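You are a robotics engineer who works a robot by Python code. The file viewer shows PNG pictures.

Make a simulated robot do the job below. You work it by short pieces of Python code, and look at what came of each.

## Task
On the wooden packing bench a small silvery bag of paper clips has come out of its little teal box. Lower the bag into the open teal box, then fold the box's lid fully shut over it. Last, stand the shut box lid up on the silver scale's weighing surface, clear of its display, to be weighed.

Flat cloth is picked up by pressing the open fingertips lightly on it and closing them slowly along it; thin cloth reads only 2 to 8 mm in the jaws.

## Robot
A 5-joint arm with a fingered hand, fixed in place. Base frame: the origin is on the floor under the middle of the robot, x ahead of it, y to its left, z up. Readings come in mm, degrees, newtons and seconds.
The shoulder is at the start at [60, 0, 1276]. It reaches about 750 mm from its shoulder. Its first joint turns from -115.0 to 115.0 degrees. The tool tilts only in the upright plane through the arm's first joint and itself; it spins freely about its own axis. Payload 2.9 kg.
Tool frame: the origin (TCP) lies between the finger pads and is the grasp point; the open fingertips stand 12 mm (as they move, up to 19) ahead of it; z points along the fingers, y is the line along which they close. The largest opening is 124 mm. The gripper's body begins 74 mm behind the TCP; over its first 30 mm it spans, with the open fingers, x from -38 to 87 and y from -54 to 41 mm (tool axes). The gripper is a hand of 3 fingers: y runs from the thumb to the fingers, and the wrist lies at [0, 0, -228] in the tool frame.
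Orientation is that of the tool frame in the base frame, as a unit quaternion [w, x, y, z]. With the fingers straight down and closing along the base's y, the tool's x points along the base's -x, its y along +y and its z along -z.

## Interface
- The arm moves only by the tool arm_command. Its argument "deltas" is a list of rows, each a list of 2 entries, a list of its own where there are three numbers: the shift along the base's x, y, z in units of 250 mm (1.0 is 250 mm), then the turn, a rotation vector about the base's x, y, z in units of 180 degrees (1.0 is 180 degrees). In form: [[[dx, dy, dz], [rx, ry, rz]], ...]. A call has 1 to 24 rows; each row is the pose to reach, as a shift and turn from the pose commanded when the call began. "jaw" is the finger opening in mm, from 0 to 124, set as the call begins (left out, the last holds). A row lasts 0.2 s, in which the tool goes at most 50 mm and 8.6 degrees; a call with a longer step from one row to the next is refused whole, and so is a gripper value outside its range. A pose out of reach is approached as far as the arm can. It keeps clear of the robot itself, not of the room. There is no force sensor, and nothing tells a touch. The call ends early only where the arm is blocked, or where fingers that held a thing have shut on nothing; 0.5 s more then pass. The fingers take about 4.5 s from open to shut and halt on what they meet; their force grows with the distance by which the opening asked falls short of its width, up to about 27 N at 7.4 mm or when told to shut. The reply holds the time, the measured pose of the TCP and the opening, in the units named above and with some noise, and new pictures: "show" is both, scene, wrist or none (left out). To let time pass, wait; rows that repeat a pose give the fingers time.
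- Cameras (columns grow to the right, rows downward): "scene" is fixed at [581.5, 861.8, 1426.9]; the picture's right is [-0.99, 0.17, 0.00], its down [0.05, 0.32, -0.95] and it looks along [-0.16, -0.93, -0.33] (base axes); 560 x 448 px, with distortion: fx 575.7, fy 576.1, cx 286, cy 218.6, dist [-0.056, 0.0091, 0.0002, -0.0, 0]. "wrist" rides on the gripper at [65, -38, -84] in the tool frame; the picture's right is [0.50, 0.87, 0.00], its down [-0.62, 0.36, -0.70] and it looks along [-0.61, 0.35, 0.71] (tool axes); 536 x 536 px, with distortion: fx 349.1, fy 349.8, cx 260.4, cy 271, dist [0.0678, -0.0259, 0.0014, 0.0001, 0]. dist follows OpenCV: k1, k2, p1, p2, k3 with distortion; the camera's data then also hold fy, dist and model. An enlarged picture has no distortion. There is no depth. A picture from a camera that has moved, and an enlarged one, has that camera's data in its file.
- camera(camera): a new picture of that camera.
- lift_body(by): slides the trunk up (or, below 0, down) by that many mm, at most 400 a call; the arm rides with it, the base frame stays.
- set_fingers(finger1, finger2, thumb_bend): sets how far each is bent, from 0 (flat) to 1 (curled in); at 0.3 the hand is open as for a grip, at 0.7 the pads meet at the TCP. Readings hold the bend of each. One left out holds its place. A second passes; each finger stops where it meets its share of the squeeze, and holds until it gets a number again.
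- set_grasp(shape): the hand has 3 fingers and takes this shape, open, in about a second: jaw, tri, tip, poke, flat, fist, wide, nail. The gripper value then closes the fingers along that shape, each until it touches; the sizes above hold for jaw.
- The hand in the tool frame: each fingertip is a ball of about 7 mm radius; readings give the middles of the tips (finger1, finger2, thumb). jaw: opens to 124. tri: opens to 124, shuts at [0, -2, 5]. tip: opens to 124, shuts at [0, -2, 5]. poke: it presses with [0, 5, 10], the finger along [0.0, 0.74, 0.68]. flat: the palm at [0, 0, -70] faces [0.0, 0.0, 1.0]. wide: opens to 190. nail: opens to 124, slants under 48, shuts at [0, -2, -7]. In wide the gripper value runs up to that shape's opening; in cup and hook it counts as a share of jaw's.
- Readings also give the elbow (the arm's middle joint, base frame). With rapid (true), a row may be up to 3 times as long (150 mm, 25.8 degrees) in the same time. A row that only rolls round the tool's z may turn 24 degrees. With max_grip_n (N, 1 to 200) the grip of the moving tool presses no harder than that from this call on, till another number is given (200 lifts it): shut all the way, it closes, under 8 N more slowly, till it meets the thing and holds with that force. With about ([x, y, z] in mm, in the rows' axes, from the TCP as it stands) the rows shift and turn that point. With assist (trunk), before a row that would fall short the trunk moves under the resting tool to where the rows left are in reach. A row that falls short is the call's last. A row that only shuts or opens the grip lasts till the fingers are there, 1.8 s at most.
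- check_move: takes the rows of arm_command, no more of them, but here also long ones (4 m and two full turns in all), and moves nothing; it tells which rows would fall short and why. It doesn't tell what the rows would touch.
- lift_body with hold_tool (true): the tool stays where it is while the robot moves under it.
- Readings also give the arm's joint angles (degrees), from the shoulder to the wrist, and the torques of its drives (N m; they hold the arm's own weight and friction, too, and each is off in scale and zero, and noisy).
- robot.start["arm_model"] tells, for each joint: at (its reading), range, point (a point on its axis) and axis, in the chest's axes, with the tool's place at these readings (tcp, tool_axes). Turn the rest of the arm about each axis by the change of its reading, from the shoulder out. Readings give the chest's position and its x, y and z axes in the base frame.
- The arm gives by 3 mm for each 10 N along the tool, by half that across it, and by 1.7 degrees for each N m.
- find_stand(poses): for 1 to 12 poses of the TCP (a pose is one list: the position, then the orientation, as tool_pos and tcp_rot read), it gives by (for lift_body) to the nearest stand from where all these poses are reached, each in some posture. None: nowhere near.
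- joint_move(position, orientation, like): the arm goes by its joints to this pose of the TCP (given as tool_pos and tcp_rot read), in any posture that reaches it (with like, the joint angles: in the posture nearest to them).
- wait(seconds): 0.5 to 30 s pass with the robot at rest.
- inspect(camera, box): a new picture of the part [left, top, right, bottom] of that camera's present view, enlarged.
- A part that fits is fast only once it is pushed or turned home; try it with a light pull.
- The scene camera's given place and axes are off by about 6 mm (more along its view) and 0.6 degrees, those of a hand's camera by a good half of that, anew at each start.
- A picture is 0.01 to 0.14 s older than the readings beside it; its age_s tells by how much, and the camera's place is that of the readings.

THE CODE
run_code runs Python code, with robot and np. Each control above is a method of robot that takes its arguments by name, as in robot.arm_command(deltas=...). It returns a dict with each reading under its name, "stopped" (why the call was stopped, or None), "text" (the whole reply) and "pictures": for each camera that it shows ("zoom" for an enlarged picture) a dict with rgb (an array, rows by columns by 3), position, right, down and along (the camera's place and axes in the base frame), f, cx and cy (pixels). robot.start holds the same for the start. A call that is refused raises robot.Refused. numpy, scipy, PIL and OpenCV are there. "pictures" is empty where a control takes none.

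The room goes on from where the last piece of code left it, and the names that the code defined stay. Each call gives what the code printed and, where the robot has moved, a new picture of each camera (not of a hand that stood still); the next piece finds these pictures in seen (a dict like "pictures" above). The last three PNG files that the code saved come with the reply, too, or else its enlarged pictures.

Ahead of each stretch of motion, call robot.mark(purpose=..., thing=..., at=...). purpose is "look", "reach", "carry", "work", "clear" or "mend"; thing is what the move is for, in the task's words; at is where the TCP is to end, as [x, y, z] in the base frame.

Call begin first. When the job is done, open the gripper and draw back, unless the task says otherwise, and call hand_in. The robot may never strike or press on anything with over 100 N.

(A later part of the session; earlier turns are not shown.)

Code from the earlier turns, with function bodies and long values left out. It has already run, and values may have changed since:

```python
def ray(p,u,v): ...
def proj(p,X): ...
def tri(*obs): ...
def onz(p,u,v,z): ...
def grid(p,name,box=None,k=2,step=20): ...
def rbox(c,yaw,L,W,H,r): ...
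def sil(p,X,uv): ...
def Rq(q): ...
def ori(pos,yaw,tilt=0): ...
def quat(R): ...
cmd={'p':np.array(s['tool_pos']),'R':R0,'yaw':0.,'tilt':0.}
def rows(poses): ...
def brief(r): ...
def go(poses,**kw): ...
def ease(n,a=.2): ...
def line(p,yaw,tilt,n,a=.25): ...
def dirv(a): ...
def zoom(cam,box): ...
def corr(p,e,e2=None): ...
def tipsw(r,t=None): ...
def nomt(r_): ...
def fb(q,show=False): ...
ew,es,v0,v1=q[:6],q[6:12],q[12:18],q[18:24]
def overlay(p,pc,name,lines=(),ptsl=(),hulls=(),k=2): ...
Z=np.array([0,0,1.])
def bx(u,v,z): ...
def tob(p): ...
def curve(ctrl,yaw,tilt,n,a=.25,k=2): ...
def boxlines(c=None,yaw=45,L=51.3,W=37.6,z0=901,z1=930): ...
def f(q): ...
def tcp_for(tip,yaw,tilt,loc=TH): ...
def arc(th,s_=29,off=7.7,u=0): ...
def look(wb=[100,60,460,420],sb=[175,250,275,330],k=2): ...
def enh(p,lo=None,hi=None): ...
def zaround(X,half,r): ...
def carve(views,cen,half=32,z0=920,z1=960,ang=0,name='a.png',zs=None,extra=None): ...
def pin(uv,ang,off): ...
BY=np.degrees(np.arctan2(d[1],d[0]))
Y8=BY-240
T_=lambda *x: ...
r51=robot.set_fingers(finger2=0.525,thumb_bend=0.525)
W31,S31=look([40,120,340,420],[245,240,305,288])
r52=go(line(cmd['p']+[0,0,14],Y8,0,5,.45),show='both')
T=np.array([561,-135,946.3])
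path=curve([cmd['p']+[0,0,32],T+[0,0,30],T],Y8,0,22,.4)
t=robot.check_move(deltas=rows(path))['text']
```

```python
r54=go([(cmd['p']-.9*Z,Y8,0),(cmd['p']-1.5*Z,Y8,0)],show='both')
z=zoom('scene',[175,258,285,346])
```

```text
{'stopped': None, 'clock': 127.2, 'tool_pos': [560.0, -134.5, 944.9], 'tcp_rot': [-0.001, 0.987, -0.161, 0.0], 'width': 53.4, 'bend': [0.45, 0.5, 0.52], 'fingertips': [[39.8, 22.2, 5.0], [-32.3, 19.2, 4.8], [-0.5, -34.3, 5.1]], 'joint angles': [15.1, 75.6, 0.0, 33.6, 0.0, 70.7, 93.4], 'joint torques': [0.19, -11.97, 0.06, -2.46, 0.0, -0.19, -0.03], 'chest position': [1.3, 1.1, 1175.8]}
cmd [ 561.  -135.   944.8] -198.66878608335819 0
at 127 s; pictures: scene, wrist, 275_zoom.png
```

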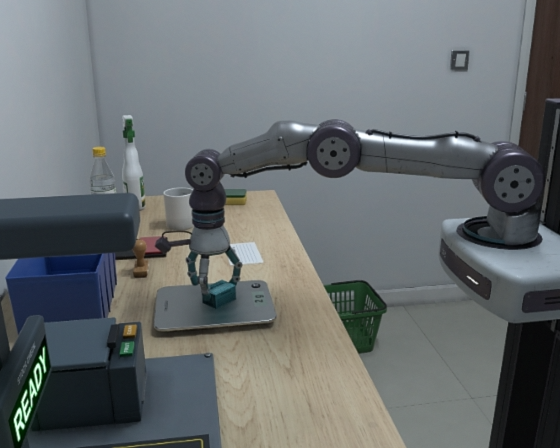

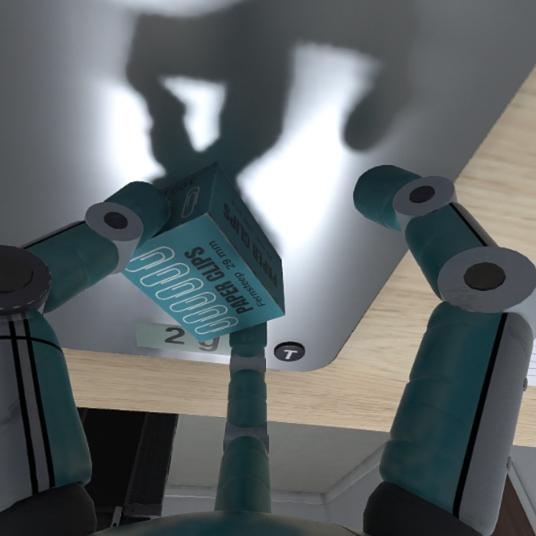

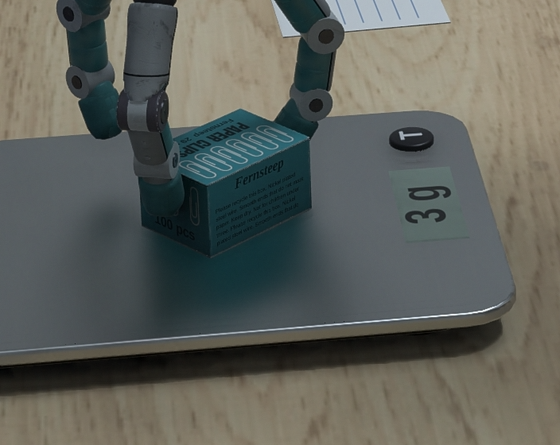

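```python
E=np.array([490,-150,1060.])
robot.mark(purpose='clear',thing='shut teal box',at=E.tolist())
r55=go([(cmd['p']-dz*Z,Y8,0) for dz in (.5,.6,.5,.3)],jaw=110)
tp=tipsw(r55);sep=np.linalg.norm(tp[1]-tp[2]);print(sep)
if sep>76:
    r56=go(curve([cmd['p']+[0,0,80],E],Y8,0,10,.35),show='both')
    z=zoom('scene',[150,250,290,362]);z2_=zoom('scene',[195,272,245,312])
    w=r56['pictures']['wrist'];z3_=zaround(np.array([548,-122,935.]),110,w)
```

```text
{'stopped': None, 'clock': 129.4, 'tool_pos': [561.7, -135.6, 944.3], 'tcp_rot': [-0.001, 0.987, -0.161, 0.0], 'width': 110.1, 'bend': [0.34, 0.35, 0.35], 'fingertips': [[54.5, 30.9, 4.7], [-53.3, 31.3, 4.7], [0.4, -62.2, 5.6]], 'joint angles': [15.2, 75.8, 0.0, 33.2, 0.0, 70.9, 93.3], 'joint torques': [0.2, -11.77, 0.21, -2.46, -0.03, -0.16, -0.01], 'chest position': [1.2, 1.1, 1175.8]}
cmd [ 561.  -135.   944.5] -198.66878608335819 0
107.8274083895185
{'stopped': None, 'clock': 131.8, 'tool_pos': [490.4, -149.2, 1061.2], 'tcp_rot': [-0.001, 0.987, -0.161, 0.001], 'width': 110.1, 'bend': [0.34, 0.35, 0.35], 'fingertips': [[54.5, 30.9, 4.7], [-53.3, 31.3, 4.7], [0.4, -62.2, 5.6]], 'joint angles': [19.3, 46.2, 0.0, 68.9, 0.0, 64.8, 89.2], 'joint torques': [0.38, -9.48, 0.15, -2.62, 0.01, -0.1, -0.02], 'chest position': [0.8, 1.1, 1175.8]}
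cmd [ 490. -150. 1060.] -198.66878608335819 0.0
at 132 s; pictures: scene, wrist, 279_zoom.png, 280_zoom.png, 281_zoom.png
```

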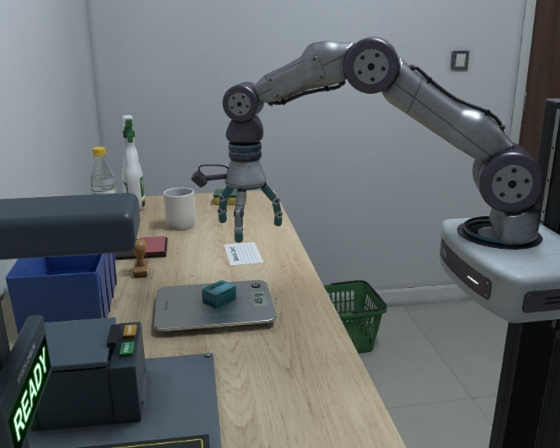

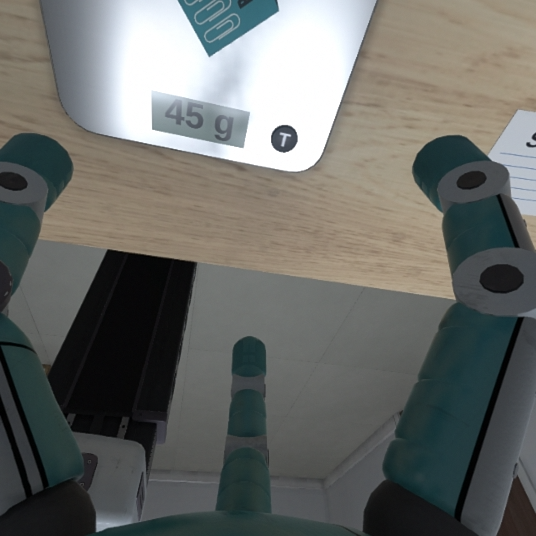

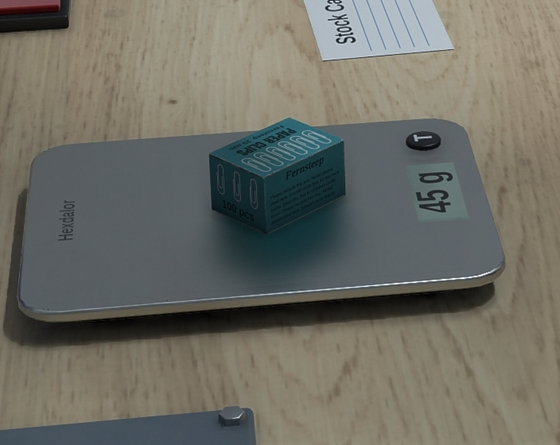

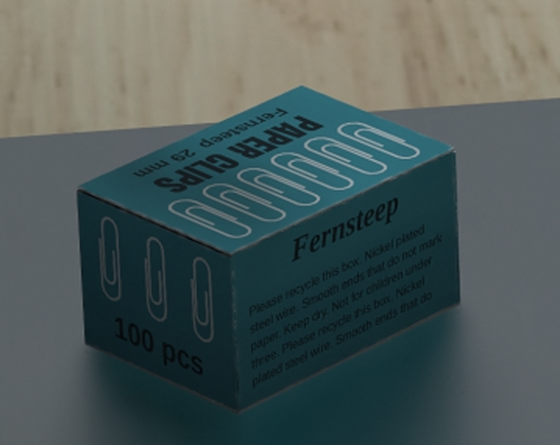

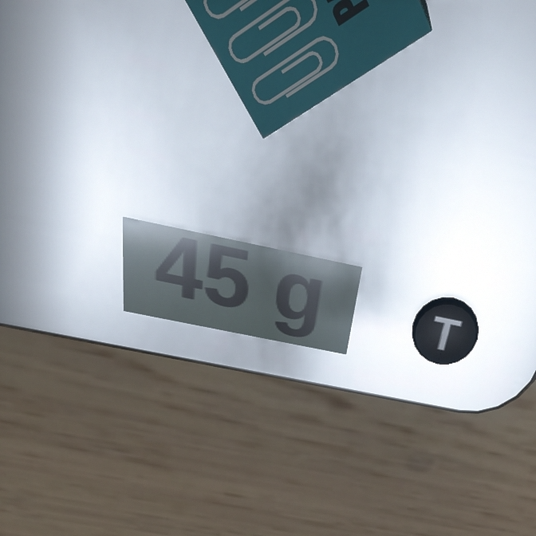

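```python
r = robot.inspect(camera='scene', box=[175,255,265,327])
print(r['text'][:600])
```

```text
6.15 times; it has an f, cx and cy of its own
at 132 s; pictures: 283_zoom.png
```

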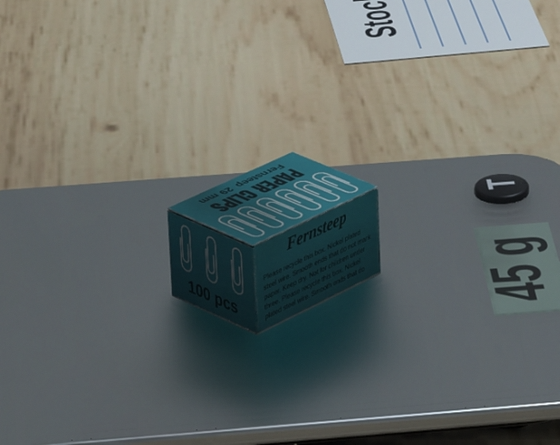

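Request:
hand_in()

```text
Handed in.
```

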